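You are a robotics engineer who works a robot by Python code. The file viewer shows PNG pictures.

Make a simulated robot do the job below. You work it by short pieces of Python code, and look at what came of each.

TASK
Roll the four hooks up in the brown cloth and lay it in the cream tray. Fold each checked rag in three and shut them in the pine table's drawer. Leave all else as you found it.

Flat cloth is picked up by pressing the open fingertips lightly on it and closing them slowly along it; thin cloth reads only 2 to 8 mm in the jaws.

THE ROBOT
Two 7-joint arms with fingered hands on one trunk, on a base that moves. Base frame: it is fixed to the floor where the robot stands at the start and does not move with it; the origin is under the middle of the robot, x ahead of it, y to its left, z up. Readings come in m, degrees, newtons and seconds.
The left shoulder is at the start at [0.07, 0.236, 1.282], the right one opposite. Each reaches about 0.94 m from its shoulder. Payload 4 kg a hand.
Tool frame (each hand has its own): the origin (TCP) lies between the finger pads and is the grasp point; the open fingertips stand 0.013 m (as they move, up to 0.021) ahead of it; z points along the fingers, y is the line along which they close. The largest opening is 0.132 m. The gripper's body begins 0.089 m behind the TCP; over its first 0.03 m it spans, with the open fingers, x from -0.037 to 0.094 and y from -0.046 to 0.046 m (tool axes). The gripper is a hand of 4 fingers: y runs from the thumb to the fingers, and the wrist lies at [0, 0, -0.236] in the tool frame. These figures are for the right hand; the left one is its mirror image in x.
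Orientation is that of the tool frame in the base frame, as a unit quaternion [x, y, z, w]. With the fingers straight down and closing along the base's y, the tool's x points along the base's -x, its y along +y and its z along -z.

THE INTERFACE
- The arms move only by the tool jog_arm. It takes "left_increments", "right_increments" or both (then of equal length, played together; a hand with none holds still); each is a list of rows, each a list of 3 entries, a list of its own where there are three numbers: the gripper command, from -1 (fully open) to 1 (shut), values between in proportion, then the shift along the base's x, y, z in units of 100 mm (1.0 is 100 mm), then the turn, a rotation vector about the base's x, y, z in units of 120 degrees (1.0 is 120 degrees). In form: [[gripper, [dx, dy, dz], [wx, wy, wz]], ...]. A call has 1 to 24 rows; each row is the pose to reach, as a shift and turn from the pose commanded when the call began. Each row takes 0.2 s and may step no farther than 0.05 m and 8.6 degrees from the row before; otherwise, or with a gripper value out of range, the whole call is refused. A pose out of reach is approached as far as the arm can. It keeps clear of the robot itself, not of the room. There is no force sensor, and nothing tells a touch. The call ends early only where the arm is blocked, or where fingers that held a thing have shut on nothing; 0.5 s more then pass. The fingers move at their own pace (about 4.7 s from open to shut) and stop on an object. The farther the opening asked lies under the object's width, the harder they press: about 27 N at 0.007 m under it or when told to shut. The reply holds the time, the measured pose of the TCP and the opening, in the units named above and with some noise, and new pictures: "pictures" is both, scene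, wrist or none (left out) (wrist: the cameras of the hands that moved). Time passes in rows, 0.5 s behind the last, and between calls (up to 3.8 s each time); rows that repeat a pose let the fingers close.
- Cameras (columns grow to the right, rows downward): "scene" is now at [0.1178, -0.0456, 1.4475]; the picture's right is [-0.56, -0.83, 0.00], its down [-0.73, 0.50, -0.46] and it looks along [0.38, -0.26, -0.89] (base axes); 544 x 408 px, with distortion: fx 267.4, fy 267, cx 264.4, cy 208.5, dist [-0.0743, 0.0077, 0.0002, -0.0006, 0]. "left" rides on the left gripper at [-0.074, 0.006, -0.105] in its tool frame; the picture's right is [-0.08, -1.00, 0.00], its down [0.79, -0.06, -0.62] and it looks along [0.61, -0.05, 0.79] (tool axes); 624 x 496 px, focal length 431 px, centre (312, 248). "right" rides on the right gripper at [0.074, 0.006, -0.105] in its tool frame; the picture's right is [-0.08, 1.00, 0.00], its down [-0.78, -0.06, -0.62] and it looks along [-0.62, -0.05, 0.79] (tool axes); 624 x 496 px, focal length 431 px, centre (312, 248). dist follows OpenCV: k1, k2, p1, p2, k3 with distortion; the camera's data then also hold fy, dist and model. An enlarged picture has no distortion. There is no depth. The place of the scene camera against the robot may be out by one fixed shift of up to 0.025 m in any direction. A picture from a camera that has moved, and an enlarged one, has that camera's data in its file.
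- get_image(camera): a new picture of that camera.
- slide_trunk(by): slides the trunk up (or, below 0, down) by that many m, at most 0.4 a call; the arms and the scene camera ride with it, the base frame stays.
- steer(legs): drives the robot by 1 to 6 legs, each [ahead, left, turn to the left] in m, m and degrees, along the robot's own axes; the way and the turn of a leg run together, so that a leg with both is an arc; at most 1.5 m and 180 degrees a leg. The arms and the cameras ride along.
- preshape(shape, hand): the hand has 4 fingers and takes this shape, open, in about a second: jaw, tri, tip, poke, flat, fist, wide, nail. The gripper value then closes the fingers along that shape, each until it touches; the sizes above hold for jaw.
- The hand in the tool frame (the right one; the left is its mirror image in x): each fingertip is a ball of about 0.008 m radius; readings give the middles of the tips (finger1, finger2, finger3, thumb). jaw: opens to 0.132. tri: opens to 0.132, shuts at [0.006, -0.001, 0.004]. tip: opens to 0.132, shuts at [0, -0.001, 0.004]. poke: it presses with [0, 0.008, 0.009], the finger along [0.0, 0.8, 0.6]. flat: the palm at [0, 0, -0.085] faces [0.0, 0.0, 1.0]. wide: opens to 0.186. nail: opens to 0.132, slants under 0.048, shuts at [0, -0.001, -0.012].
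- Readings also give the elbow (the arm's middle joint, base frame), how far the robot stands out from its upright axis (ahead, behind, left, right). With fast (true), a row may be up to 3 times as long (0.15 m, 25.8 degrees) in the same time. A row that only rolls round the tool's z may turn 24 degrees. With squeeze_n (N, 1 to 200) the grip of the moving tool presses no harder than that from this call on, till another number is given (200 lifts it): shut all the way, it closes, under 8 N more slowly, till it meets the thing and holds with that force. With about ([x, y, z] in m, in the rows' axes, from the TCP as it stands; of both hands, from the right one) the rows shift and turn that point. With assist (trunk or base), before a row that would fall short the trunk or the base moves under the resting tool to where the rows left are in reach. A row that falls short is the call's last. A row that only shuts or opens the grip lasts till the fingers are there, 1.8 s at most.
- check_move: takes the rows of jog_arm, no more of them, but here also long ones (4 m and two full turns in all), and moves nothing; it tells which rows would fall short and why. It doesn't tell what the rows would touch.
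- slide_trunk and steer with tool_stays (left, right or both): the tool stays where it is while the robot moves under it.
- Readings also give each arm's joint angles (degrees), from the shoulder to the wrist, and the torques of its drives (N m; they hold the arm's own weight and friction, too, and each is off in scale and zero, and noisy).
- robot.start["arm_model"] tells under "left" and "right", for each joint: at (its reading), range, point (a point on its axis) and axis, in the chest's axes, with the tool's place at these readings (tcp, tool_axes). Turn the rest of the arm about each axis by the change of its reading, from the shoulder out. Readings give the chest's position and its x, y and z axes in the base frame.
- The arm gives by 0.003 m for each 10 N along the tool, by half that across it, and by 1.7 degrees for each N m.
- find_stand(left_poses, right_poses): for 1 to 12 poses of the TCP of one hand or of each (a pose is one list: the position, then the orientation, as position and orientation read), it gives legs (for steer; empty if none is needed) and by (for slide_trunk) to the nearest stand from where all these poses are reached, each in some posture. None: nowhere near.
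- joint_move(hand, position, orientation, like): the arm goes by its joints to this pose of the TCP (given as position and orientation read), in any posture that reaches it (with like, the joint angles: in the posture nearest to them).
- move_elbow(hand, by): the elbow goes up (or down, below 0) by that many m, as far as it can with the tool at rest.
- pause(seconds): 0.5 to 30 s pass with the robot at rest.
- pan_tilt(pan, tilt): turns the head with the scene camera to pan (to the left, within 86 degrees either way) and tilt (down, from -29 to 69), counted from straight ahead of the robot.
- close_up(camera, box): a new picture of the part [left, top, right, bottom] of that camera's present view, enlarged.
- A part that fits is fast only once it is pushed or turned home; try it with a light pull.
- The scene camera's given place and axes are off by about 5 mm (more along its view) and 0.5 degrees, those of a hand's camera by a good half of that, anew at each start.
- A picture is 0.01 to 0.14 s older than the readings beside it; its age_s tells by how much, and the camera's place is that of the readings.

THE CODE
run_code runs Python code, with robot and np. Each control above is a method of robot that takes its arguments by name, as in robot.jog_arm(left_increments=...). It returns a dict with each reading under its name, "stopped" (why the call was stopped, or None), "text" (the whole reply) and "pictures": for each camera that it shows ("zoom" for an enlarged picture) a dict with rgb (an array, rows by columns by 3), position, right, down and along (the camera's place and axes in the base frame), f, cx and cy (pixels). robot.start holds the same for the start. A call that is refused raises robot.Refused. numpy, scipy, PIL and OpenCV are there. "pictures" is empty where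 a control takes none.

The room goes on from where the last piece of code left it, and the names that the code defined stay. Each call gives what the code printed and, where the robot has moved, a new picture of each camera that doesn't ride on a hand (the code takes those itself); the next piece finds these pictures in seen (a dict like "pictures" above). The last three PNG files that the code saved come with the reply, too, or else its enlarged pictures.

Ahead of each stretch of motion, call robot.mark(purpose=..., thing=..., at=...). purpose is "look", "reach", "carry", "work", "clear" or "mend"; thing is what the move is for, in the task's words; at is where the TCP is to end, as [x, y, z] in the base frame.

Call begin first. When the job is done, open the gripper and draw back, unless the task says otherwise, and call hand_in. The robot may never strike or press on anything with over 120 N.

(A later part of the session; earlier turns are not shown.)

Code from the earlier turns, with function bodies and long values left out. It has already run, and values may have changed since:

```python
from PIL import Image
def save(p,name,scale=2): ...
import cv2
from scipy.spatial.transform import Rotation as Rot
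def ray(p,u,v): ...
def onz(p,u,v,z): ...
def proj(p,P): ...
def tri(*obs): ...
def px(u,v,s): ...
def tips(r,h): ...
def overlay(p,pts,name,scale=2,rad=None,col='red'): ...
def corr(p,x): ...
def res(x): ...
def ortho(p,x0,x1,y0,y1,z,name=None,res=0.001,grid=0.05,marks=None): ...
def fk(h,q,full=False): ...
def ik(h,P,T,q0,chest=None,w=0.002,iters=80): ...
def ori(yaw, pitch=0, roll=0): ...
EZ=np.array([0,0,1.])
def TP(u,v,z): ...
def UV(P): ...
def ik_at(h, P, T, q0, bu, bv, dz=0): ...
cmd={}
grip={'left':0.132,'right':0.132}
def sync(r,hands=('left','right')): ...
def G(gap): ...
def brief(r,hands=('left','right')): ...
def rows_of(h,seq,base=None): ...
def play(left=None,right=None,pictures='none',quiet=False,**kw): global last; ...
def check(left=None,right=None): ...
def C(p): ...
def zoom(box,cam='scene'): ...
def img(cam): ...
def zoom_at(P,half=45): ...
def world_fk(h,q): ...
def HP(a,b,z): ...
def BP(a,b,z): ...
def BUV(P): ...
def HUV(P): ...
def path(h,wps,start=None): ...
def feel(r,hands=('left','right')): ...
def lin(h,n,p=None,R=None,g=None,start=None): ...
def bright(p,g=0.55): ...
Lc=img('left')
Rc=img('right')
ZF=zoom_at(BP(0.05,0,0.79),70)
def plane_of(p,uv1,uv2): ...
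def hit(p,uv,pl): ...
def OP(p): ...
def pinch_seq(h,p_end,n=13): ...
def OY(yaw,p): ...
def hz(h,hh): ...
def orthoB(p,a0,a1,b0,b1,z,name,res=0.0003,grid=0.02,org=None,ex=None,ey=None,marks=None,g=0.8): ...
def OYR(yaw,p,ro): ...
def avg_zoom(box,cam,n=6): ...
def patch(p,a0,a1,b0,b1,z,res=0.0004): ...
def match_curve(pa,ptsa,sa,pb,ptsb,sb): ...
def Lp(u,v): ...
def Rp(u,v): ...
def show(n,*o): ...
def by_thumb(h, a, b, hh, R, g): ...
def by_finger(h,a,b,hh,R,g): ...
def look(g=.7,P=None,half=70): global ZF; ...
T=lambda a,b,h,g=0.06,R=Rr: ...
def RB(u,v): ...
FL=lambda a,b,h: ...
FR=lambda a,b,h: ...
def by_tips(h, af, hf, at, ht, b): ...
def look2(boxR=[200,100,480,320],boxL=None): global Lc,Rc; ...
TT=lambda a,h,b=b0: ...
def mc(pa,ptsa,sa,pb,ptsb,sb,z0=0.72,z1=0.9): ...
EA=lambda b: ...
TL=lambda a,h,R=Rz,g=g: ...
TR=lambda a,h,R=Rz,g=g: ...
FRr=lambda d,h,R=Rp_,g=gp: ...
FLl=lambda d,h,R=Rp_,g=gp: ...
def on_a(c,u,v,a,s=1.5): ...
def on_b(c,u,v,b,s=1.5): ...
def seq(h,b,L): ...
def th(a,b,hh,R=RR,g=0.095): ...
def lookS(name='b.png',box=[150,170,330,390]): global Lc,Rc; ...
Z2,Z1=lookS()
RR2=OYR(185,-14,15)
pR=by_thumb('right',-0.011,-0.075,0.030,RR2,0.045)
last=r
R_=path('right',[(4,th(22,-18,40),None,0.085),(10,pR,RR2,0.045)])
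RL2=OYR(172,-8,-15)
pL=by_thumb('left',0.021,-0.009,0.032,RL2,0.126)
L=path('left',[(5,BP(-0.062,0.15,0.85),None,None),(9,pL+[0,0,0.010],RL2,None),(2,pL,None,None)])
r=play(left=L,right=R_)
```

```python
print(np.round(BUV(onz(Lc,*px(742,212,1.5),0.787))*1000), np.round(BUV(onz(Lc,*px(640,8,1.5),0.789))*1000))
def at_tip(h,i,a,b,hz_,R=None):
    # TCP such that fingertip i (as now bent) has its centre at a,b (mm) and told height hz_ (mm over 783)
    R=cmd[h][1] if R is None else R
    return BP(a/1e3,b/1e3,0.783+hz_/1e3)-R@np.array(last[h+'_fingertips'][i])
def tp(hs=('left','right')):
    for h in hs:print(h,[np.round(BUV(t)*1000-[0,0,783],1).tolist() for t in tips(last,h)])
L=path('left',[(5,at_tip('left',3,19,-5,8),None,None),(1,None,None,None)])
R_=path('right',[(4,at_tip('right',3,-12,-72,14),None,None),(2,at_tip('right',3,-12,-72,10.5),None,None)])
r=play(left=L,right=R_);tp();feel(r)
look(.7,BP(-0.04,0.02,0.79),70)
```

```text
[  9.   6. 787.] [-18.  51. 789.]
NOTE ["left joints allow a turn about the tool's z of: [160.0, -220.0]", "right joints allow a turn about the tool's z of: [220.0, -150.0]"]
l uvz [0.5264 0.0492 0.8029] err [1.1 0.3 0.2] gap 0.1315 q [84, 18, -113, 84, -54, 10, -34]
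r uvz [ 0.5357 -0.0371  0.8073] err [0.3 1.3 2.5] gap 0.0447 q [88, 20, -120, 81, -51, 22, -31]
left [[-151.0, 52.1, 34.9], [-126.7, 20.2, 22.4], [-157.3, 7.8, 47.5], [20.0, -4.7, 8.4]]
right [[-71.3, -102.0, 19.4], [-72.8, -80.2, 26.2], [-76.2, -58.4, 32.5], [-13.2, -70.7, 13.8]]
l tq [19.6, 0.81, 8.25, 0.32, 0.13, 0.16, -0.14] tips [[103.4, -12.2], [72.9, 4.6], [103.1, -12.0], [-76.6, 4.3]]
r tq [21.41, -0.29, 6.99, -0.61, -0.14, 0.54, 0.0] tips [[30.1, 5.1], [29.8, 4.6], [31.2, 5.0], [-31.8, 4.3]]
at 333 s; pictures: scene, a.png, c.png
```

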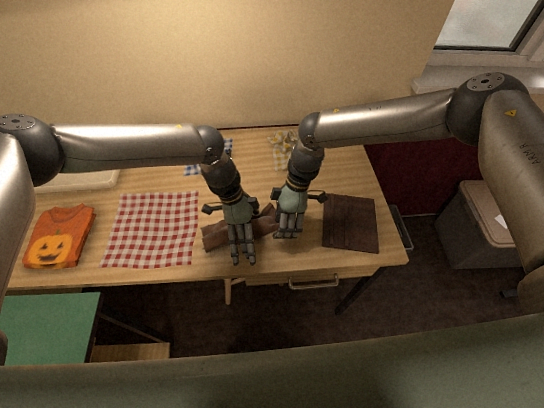

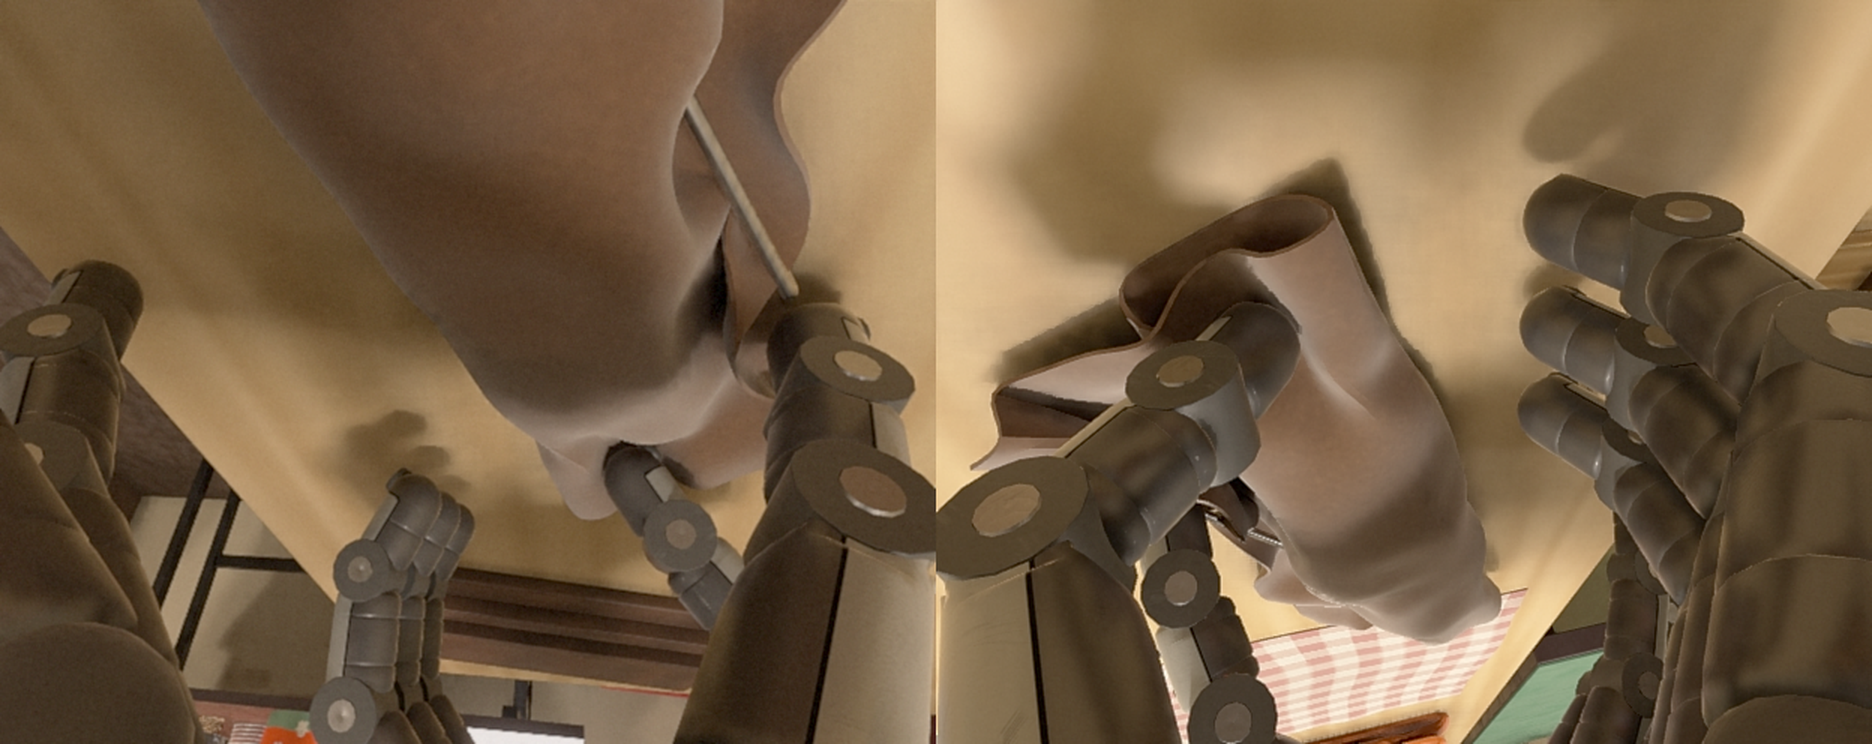

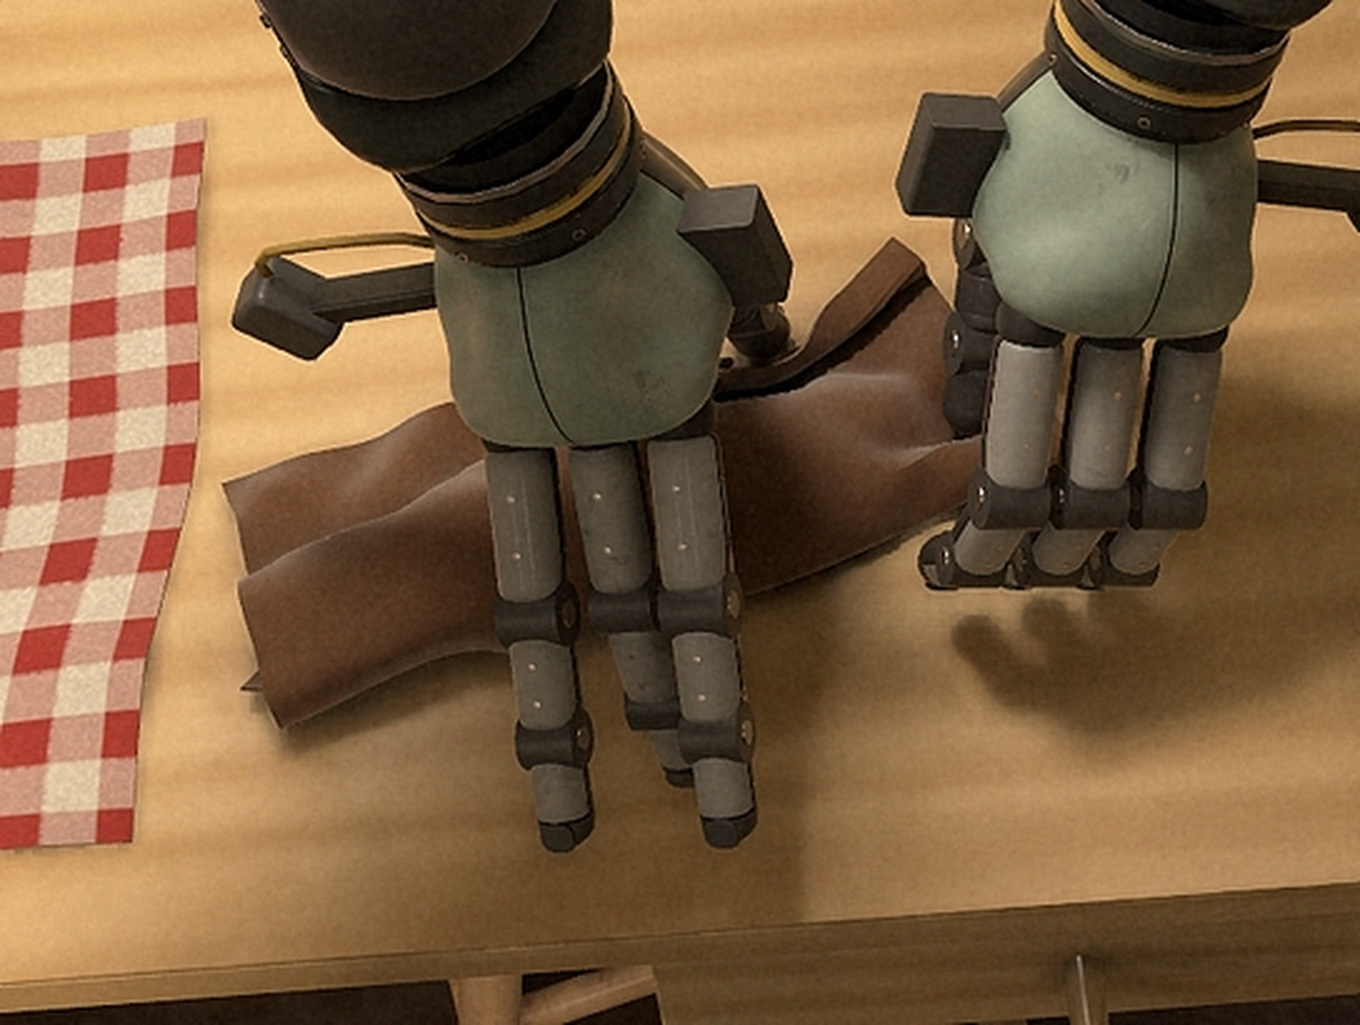

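```python
L=path('left',[(2,at_tip('left',3,14.5,0,7.5),None,None),(6,at_tip('left',3,3,18,9),None,None)])
r=play(left=L);tp();feel(r)
look(.7,BP(-0.04,0.02,0.79),70)
```

```text
NOTE ["left joints allow a turn about the tool's z of: [150.0, -220.0]"]
l uvz [0.5107 0.0726 0.8035] err [ 0.7  0.3 -0.2] gap 0.1315 q [84, 23, -113, 90, -54, 8, -34]
left [[-167.5, 75.0, 35.3], [-143.1, 43.1, 22.9], [-173.7, 30.7, 48.0], [3.7, 18.2, 9.1]]
right [[-71.2, -101.8, 18.7], [-72.8, -80.0, 25.6], [-76.2, -58.3, 32.0], [-12.3, -71.3, 14.8]]
l tq [19.54, 0.99, 8.09, 1.44, -0.12, 0.13, -0.05] tips [[103.4, -12.2], [72.9, 4.6], [103.1, -12.0], [-76.6, 4.3]]
r tq [21.95, 0.79, 6.47, -0.82, -0.07, 0.1, 0.02] tips [[30.1, 5.1], [29.8, 4.6], [31.2, 5.0], [-32.2, 2.6]]
at 337 s; pictures: scene, a.png, c.png
```

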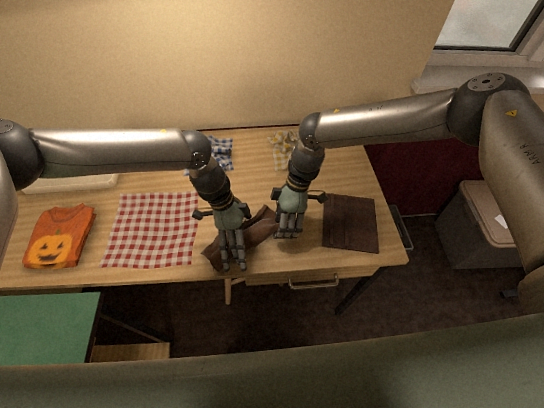

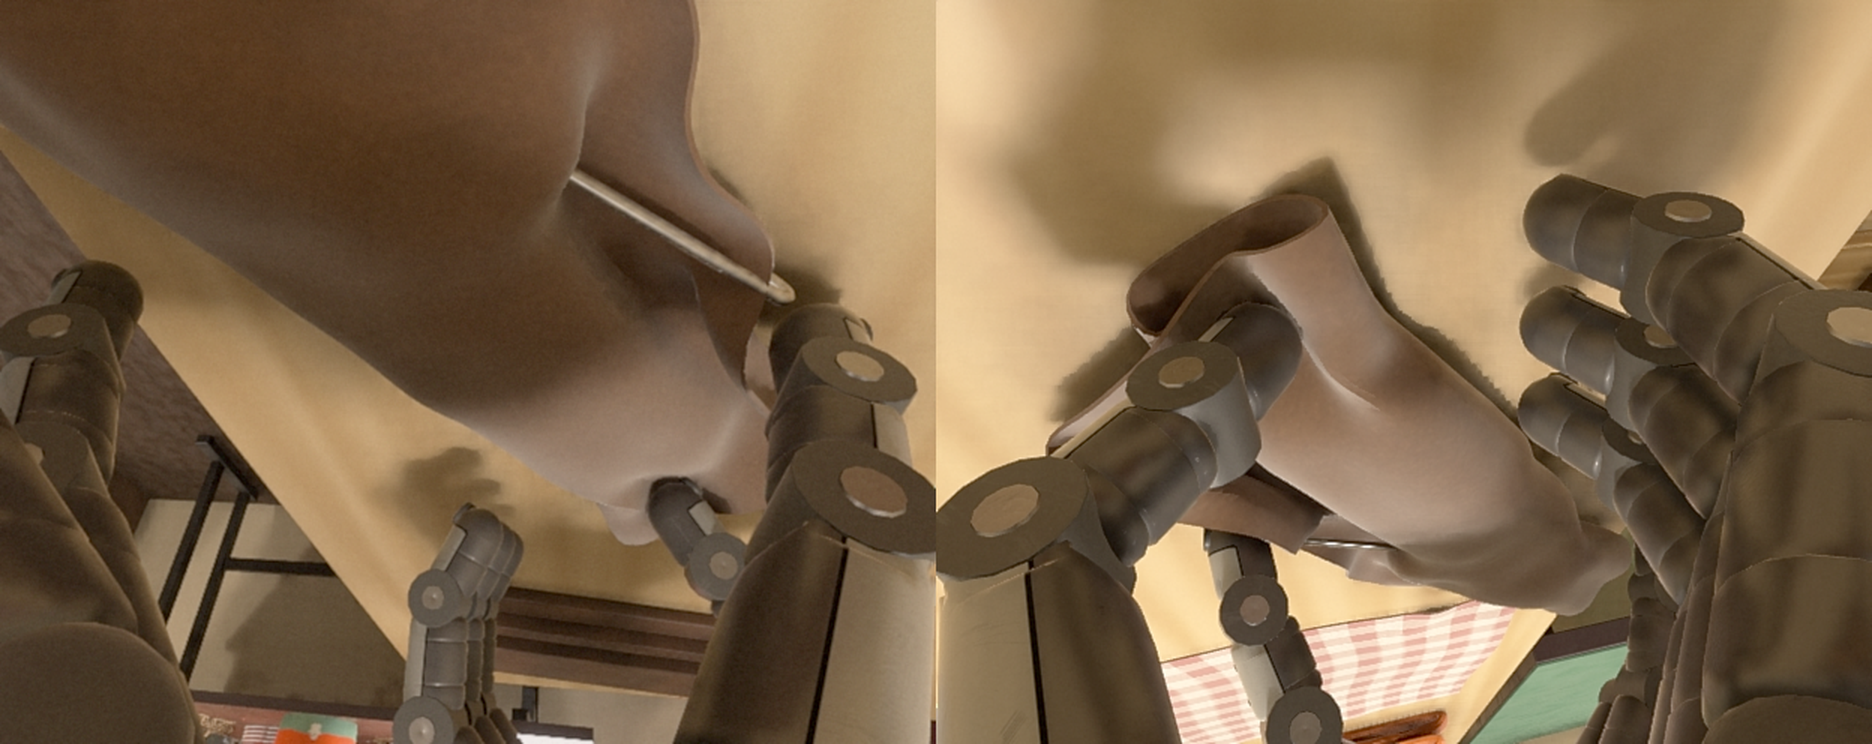

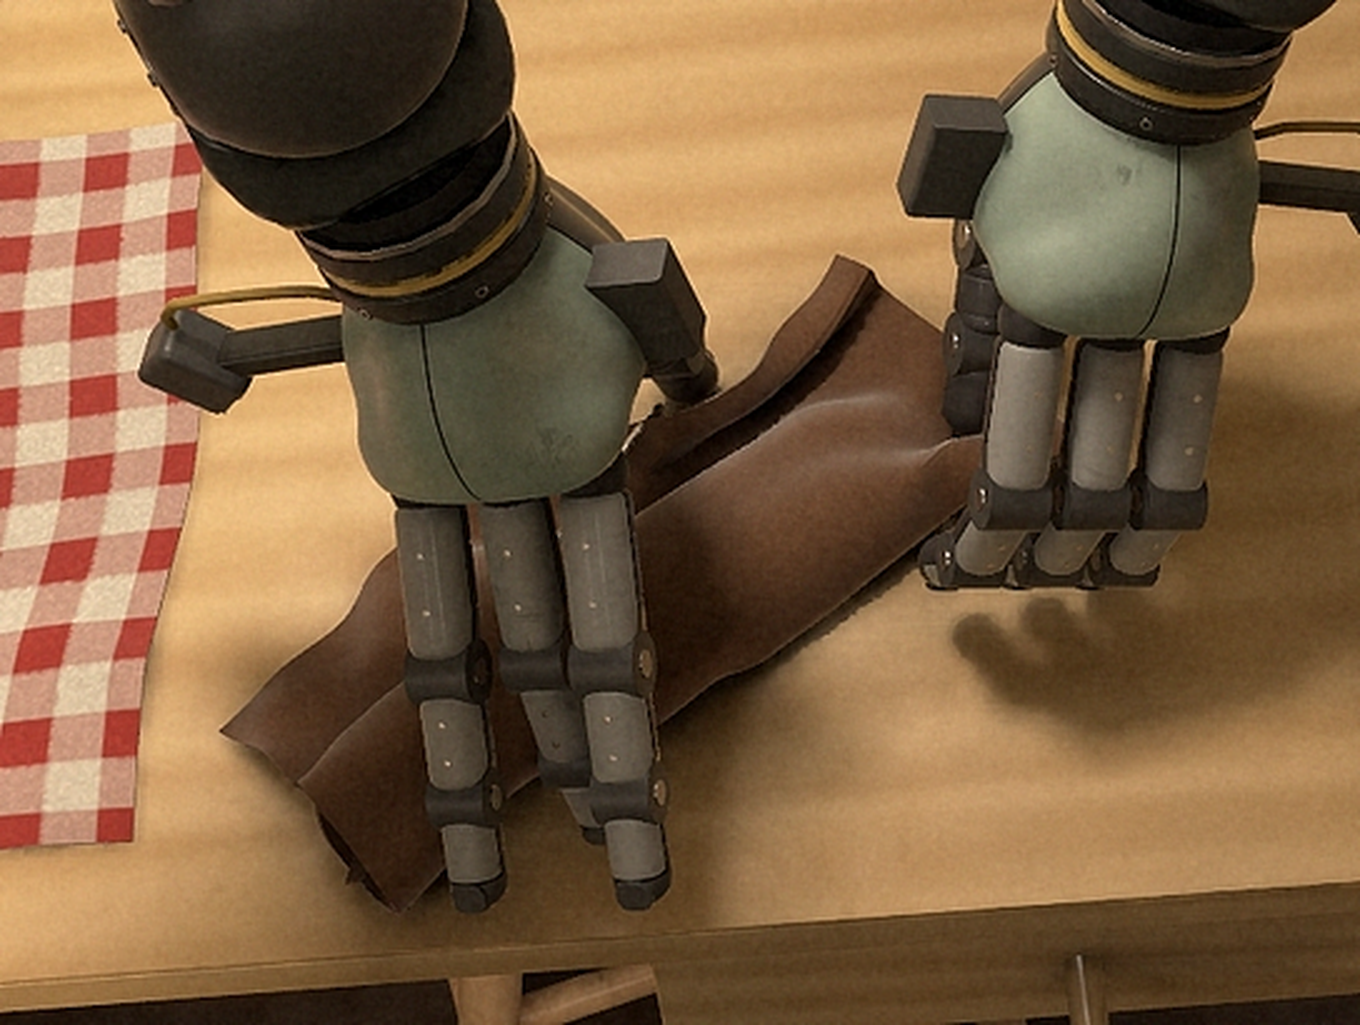

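```python
orthoB(ZF,-0.19,0.07,-0.12,0.18,0.790,'a.png',res=0.00028)
Z2=zoom([340,80,580,260],'left')
Image.fromarray(cv2.resize(bright(Z2,.55)['rgb'],None,fx=2,fy=2,interpolation=cv2.INTER_CUBIC)).save('b.png')
orthoB(Lc,-0.19,0.07,-0.12,0.18,0.790,'c.png',res=0.00028,g=.6)
for X,e in mc(Lc,[(575,177),(680,237),(740,272)],1.5,Rc,[(1290-936,542),(1420-936,549)],1.5): print(np.round(BUV(X)*1000-[0,0,783]),e)
print(np.round(BUV(onz(Lc,*px(790,296,1.5),0.788))*1000), np.round(BUV(onz(Lc,*px(575,177,1.5),0.790))*1000))
```

```text
[-50.  64.  11.] 0.0
[-32.  51.  12.] 0.0002
[-20.  43.  12.] 0.0
[ -6.  30. 788.] [-50.  61. 790.]
at 338 s; pictures: a.png, b.png, c.png
```

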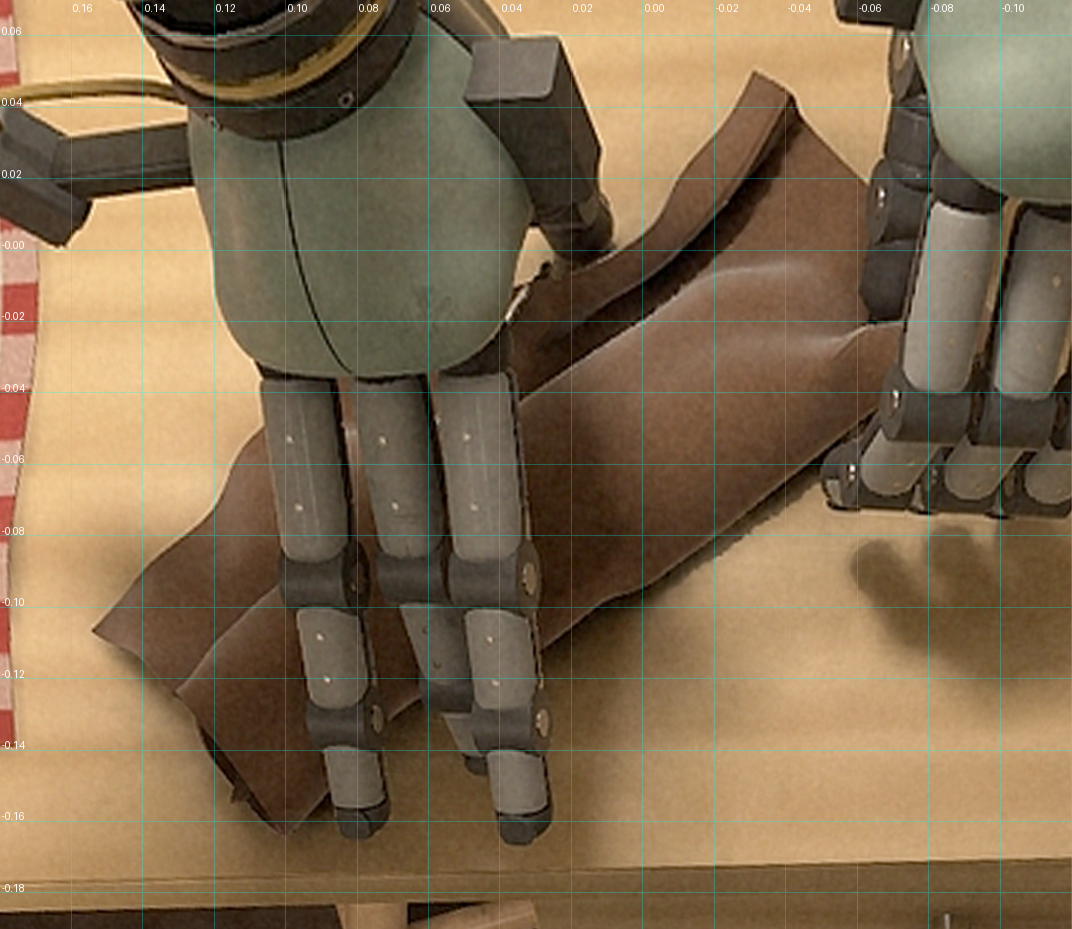

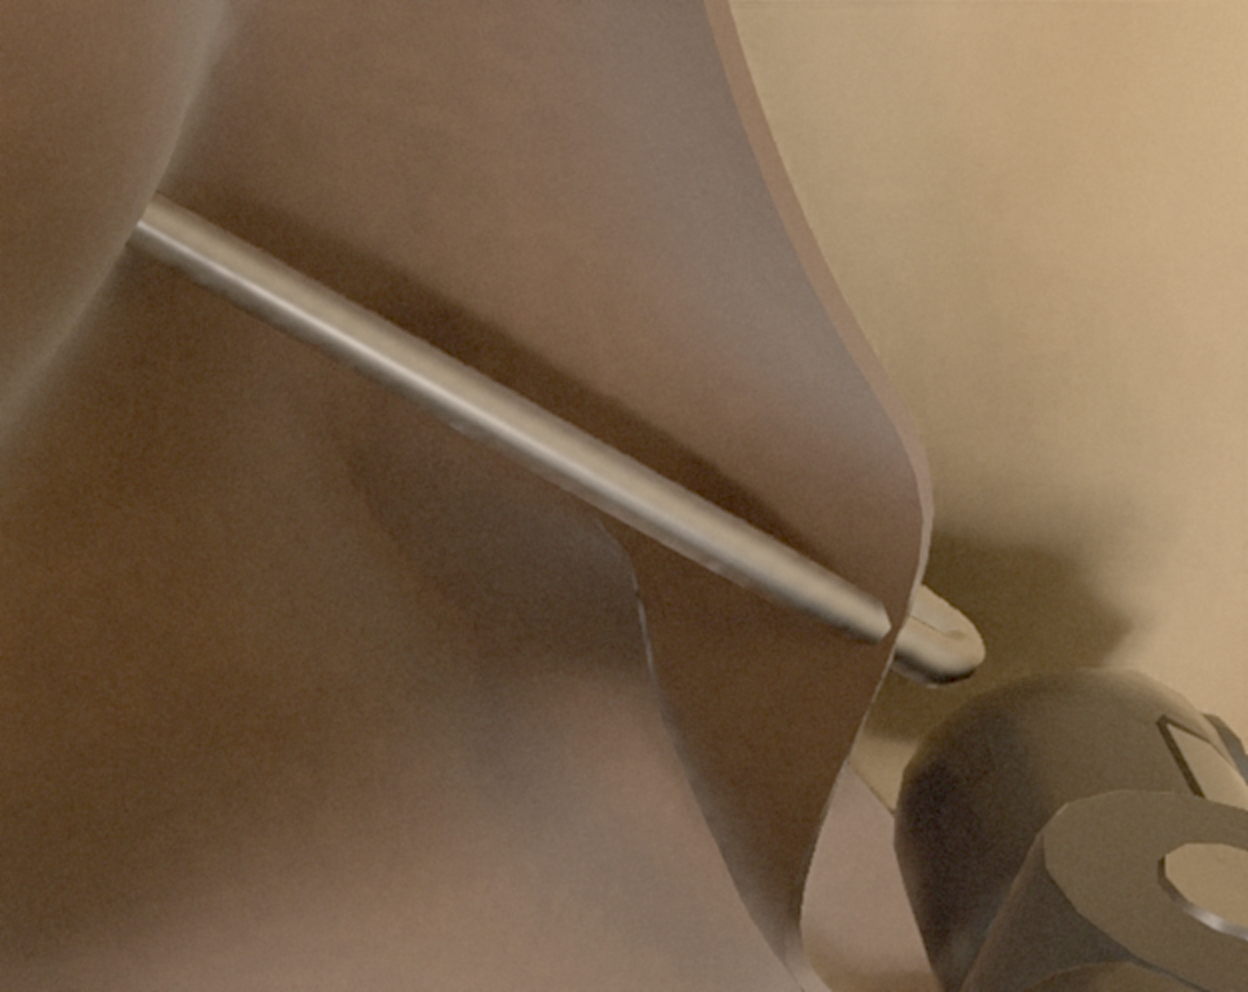

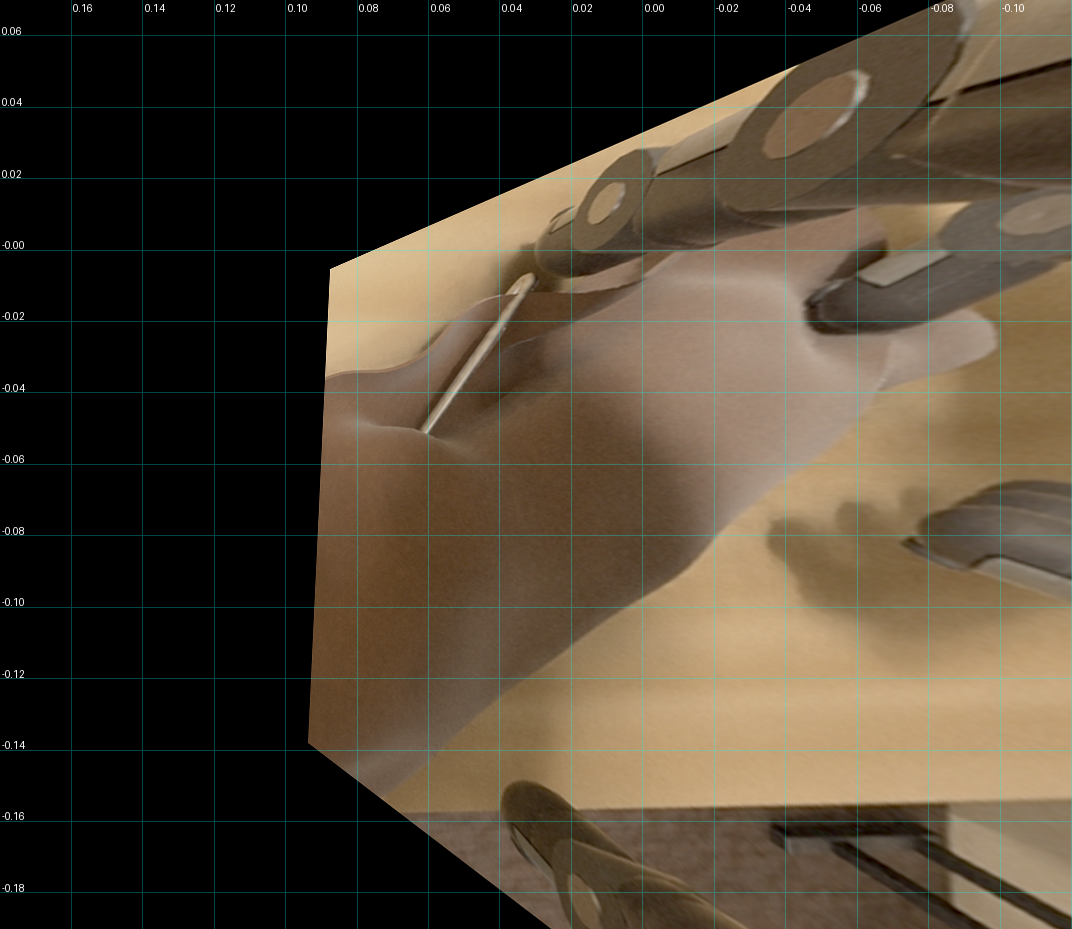

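```python
def two_tips(T,F,lean):
    # T,F: thumb / middle finger centres (a,b,told height) in mm; lean>0: wrist to the left
    T=BP(T[0]/1e3,T[1]/1e3,0.783+T[2]/1e3);F=BP(F[0]/1e3,F[1]/1e3,0.783+F[2]/1e3)
    d=np.linalg.norm(F-T);y=(F-T)/d;z=-EZ+y*y[2];z/=np.linalg.norm(z)
    R=np.stack([np.cross(y,z),y,z],1)
    R=Rot.from_rotvec(y*np.radians(lean)).as_matrix()@R
    g=d-0.018
    return F-R@np.array([0,g/2+0.0073,0.0046]),R,g
p,R,g=two_tips((3.7,18.2,9),(-143,43,23),15);print(p-cmd['left'][0],np.degrees(Rot.from_matrix(R@cmd['left'][1].T).magnitude()),g)
W=[(3,)+two_tips((11,28,10),(-134,15,16),15),(4,)+two_tips((2,47,8.5),(-118,-4,10),14),
   (2,)+two_tips((-4,46.5,7.5),(-110,0,8.5),13),(5,)+two_tips((-5,46,7.5),(-87,20,8.5),12)]
L=path('left',W);check(left=L)
r=play(left=L,squeeze_n=5);tp();feel(r)
look(.7,BP(-0.05,0.02,0.79),70)
```

```text
[ 0.0009  0.0003 -0.0001] 1.0642591451584373 0.1314387165362444
every row is in reach
left fingertips at the last pose, as now bent (base frame): [[0.433, 0.027, 0.803], [0.467, 0.007, 0.791], [0.442, -0.017, 0.813], [0.614, 0.034, 0.791]]
NOTE ["left joints allow a turn about the tool's z of: [180.0, -190.0]"]
l uvz [0.5342 0.0737 0.7961] err [0.4 0.2 0.6] gap 0.0755 q [81, 24, -110, 94, -55, -8, -7]
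left [[-151.1, 26.9, 19.9], [-90.2, 19.5, 8.8], [-138.5, -15.8, 31.3], [-3.4, 46.6, 9.0]]
right [[-71.4, -101.9, 19.0], [-73.0, -80.2, 25.9], [-76.5, -58.4, 32.3], [-13.3, -70.6, 14.1]]
l tq [19.6, 0.66, 8.38, 1.34, 0.11, -0.11, -0.14] tips [[100.9, -10.7], [44.9, 4.9], [101.8, -12.4], [-46.0, 3.6]]
r tq [22.55, 1.0, 6.41, -1.08, -0.01, -0.13, 0.07] tips [[30.1, 5.1], [29.8, 4.6], [31.2, 5.0], [-31.8, 3.9]]
at 343 s; pictures: scene, a.png, c.png
```

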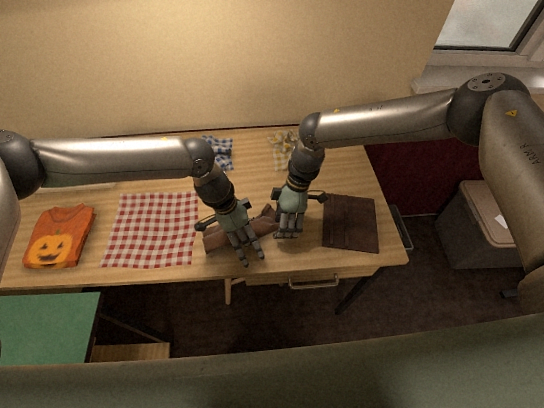

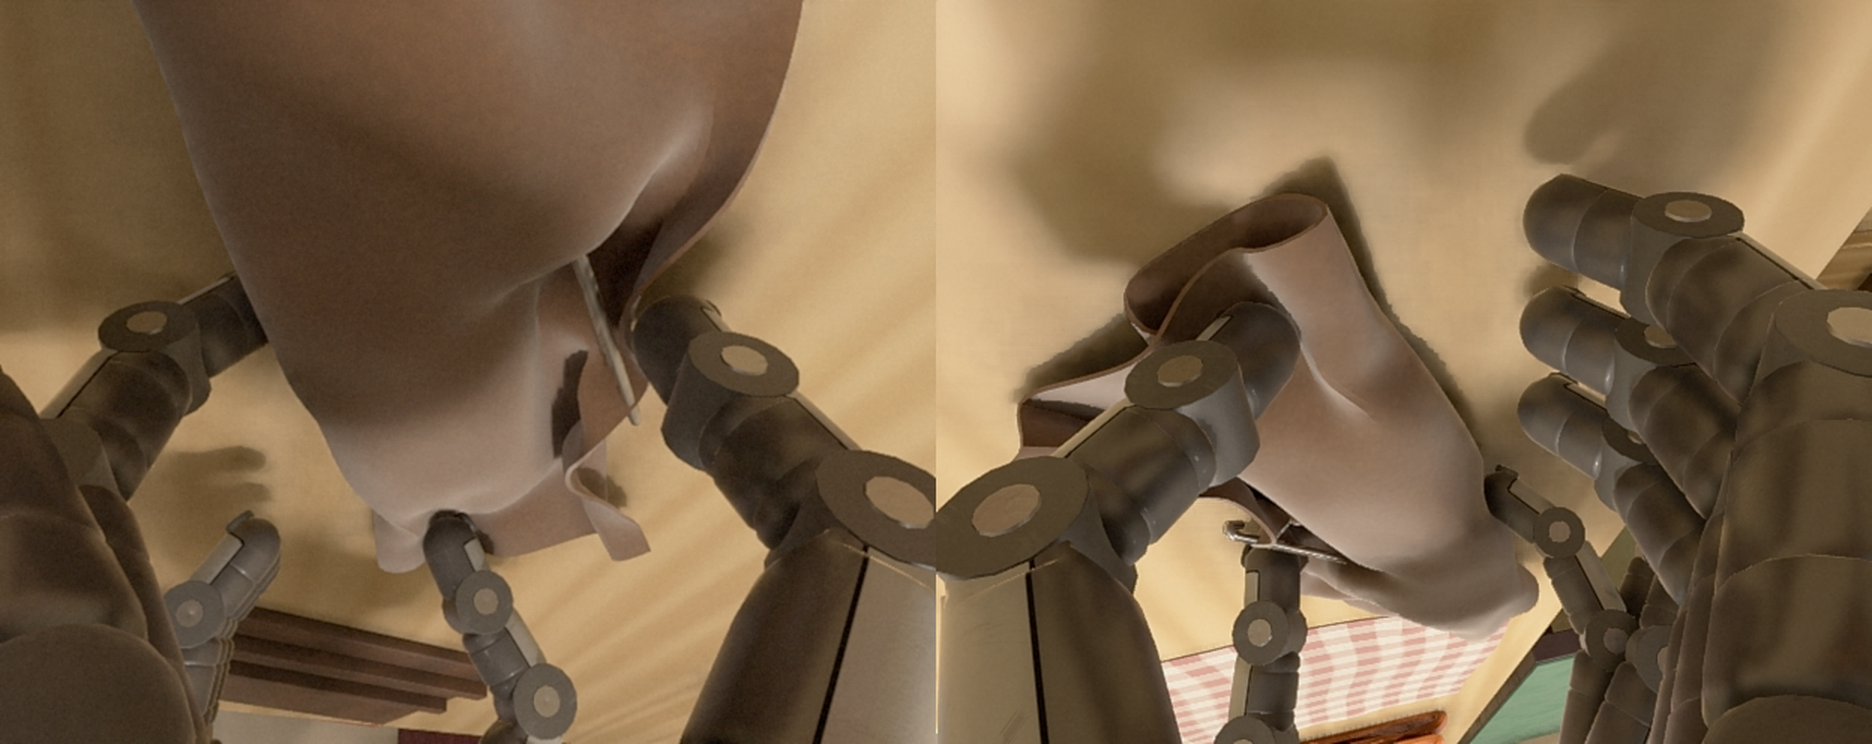

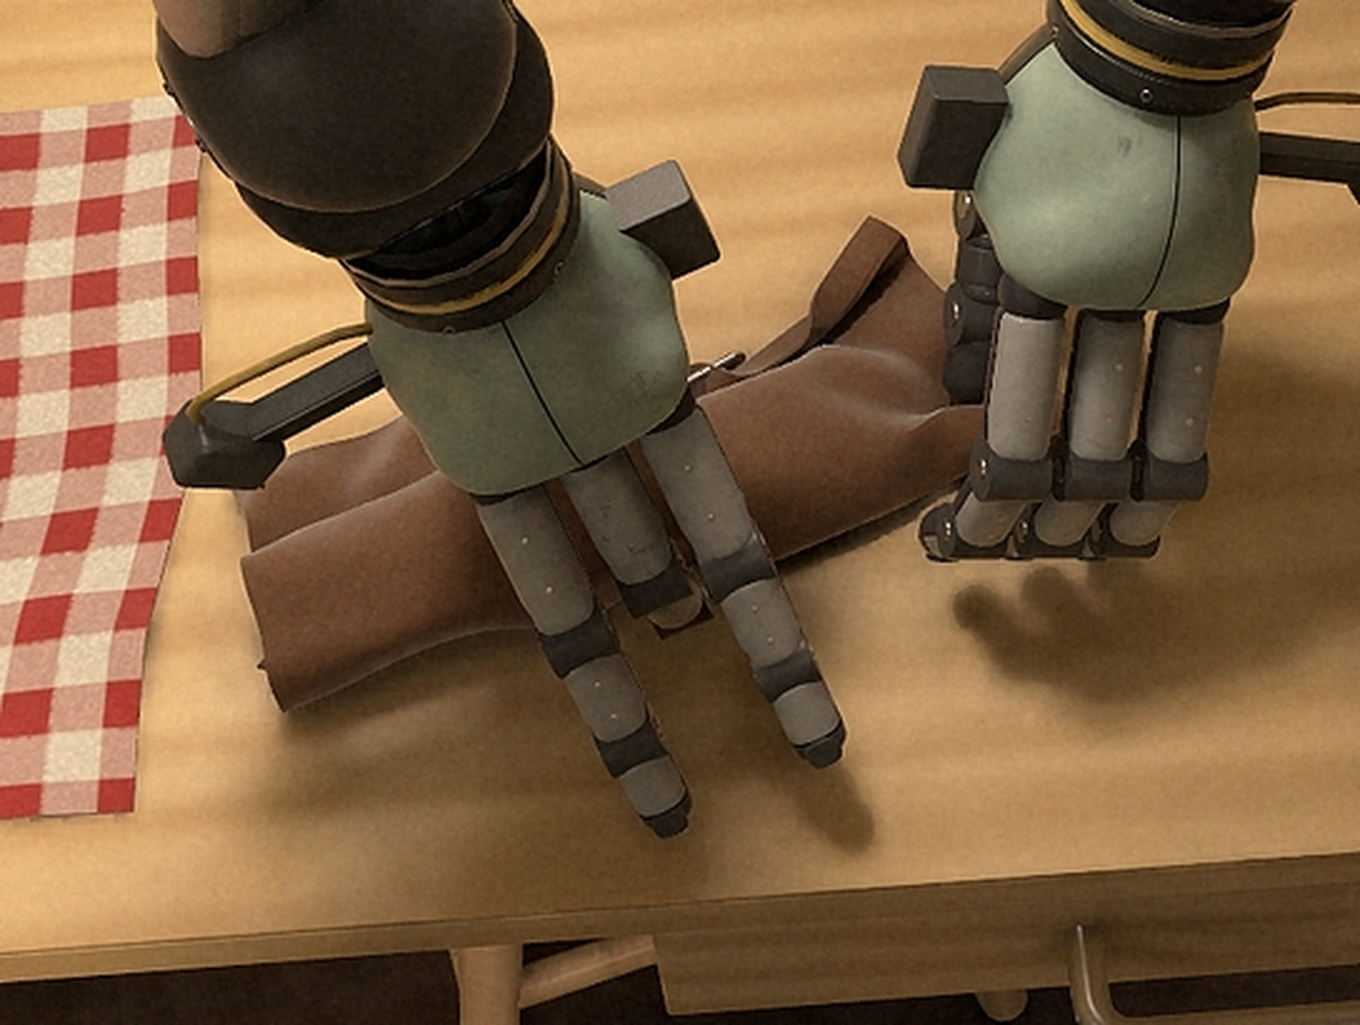

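```python
Z2=zoom([320,130,500,330],'left');Z1=zoom([160,290,320,420],'right')
Image.fromarray(cv2.resize(bright(Z2,.5)['rgb'],None,fx=2,fy=2,interpolation=cv2.INTER_CUBIC)).save('b.png')
Image.fromarray(cv2.resize(bright(Z1,.6)['rgb'],None,fx=2,fy=2,interpolation=cv2.INTER_CUBIC)).save('a.png')
orthoB(Lc,-0.14,0.07,-0.12,0.14,0.790,'c.png',res=0.00025,g=.6)
show('tip',(Lc,*px(636,423,1.5)),(Rc,*px(1226-936,529,1.5)))
for X,e in mc(Lc,[(581,262),(608,342)],1.5,Rc,[(1226-936,533),(1400-936,570)],1.5): print(np.round(BUV(X)*1000-[0,0,783]),e)
```

```text
tip [ 3. 20. 11.] [0.0016, 0.0016]
[-38.  62.  15.] 0.0002
[-22.  46.  15.] 0.0001
at 345 s; pictures: b.png, a.png, c.png
```

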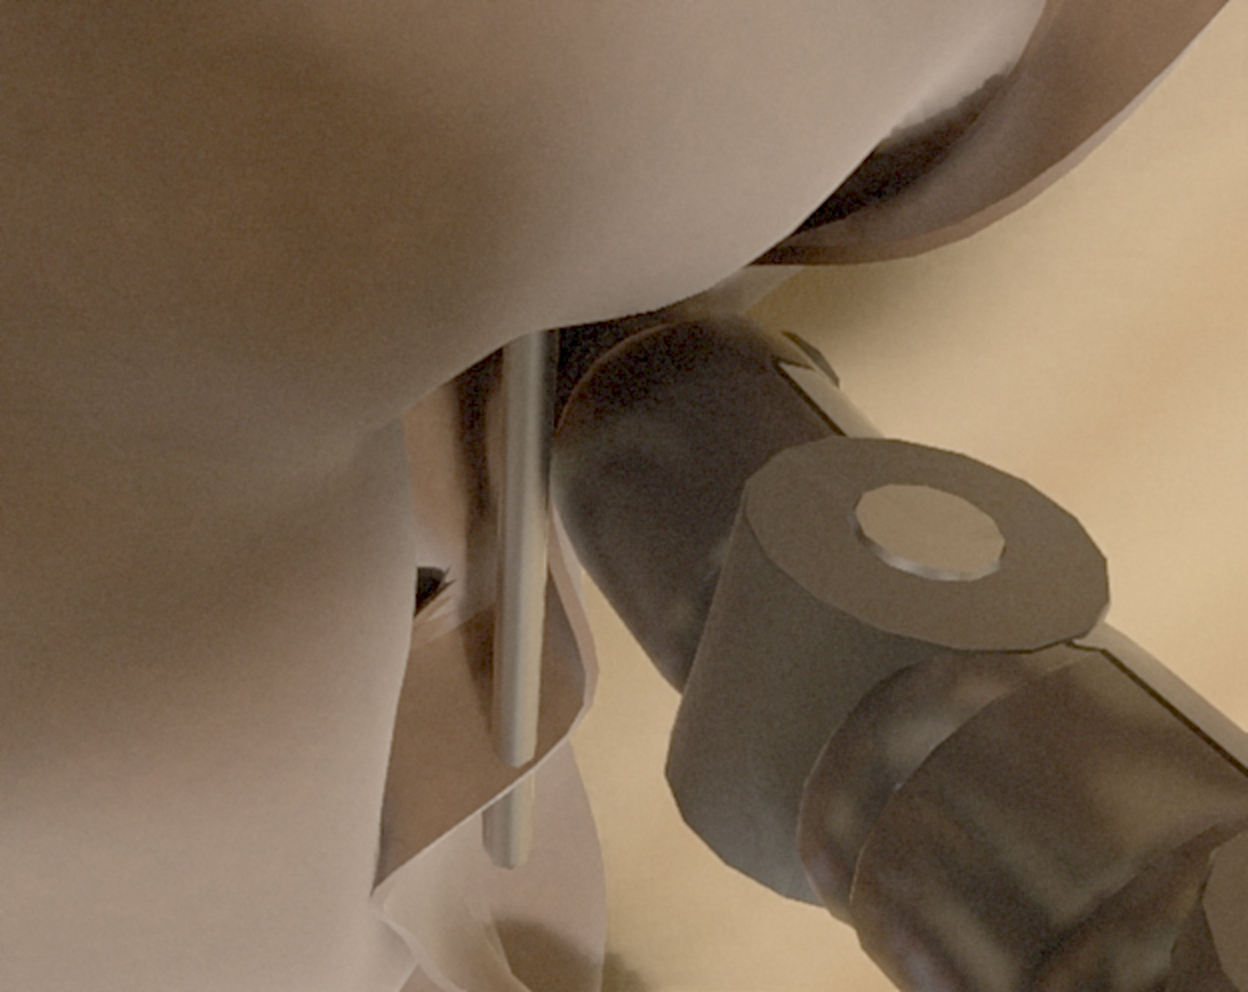

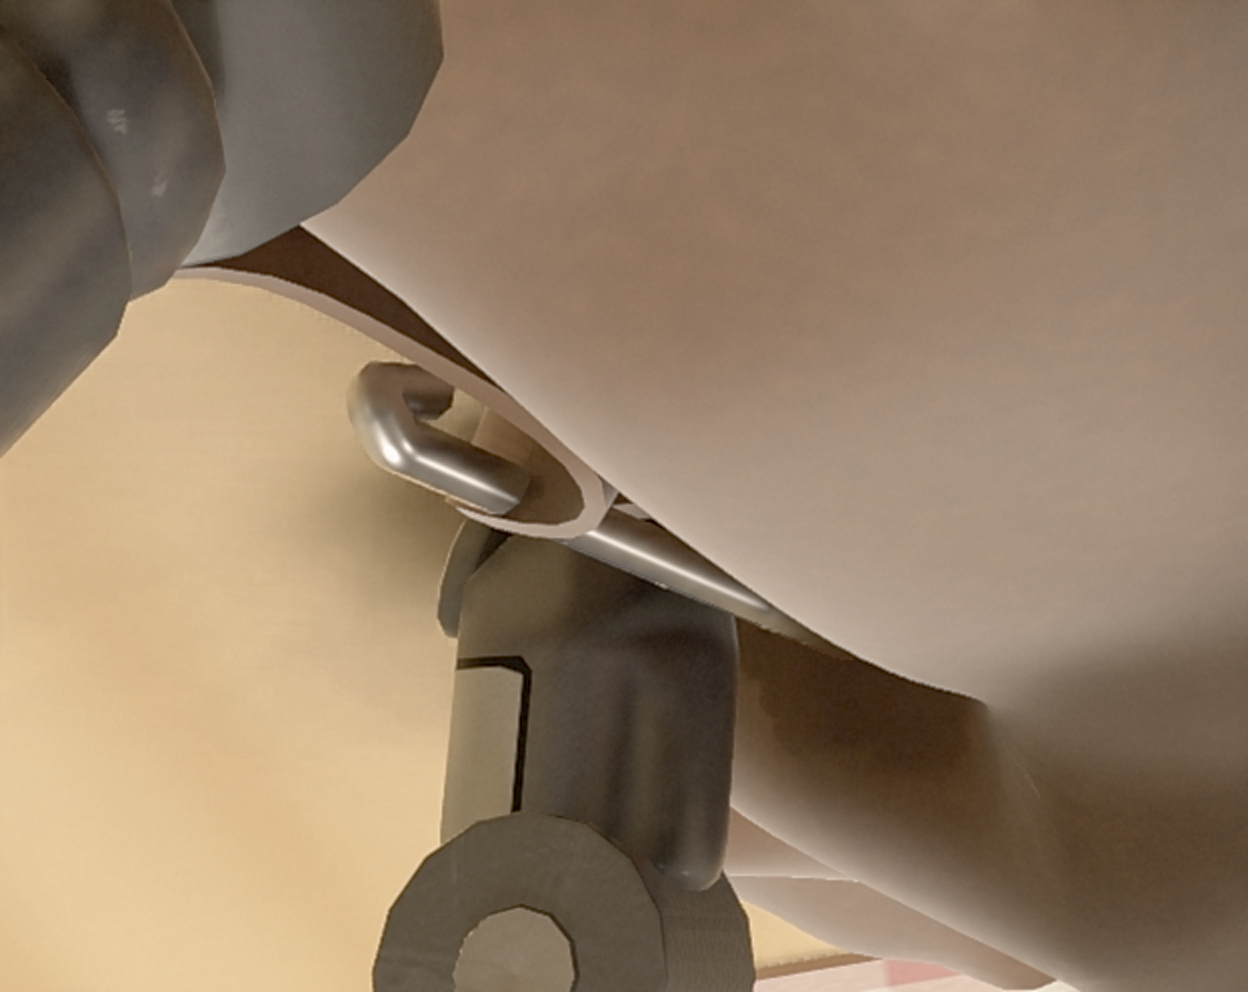

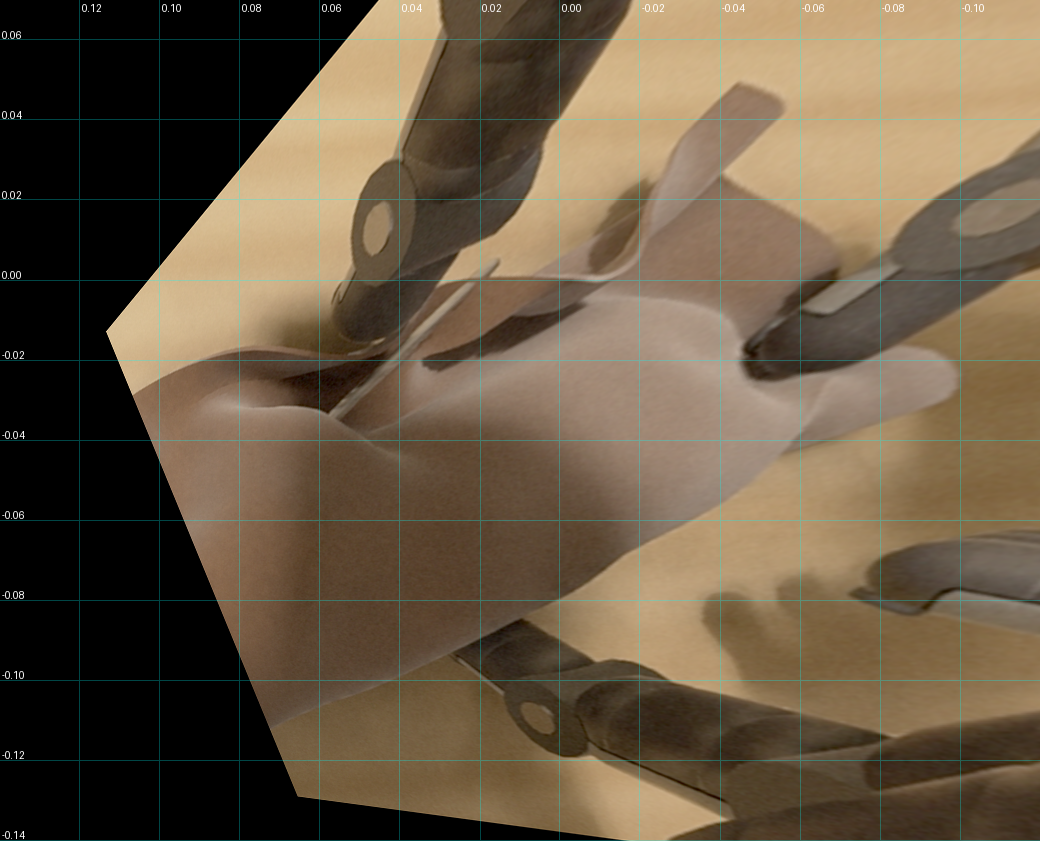

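```python
r=robot.get_image(camera='left');print([k for k in r.keys()])
if 'left_fingertips' in r: last=r;tp();print(r['left_finger_gap'],grip)
look(.6,BP(-0.05,0.02,0.79),70)
orthoB(Lc,-0.14,0.07,-0.12,0.14,0.792,'b.png',res=0.00025,g=.6)
show('tip',(Z2,*px(505,866,2)),(Z1,*px(352,410,2)))
for X,e in mc(Z2,[(532,335),(525,550),(517,760)],2,Z1,[(390,450),(850,655),(1100,766)],2): print(np.round(BUV(X)*1000-[0,0,783]),e)
```

```text
['stopped', 'text', 'taken', 'pictures']
tip [-4.  6. 15.] [0.002, 0.002]
[-34.  58.  19.] 0.0001
[-26.  43.  19.] 0.0001
[-16.  25.  19.] 0.0
at 345 s; pictures: a.png, c.png, b.png
```

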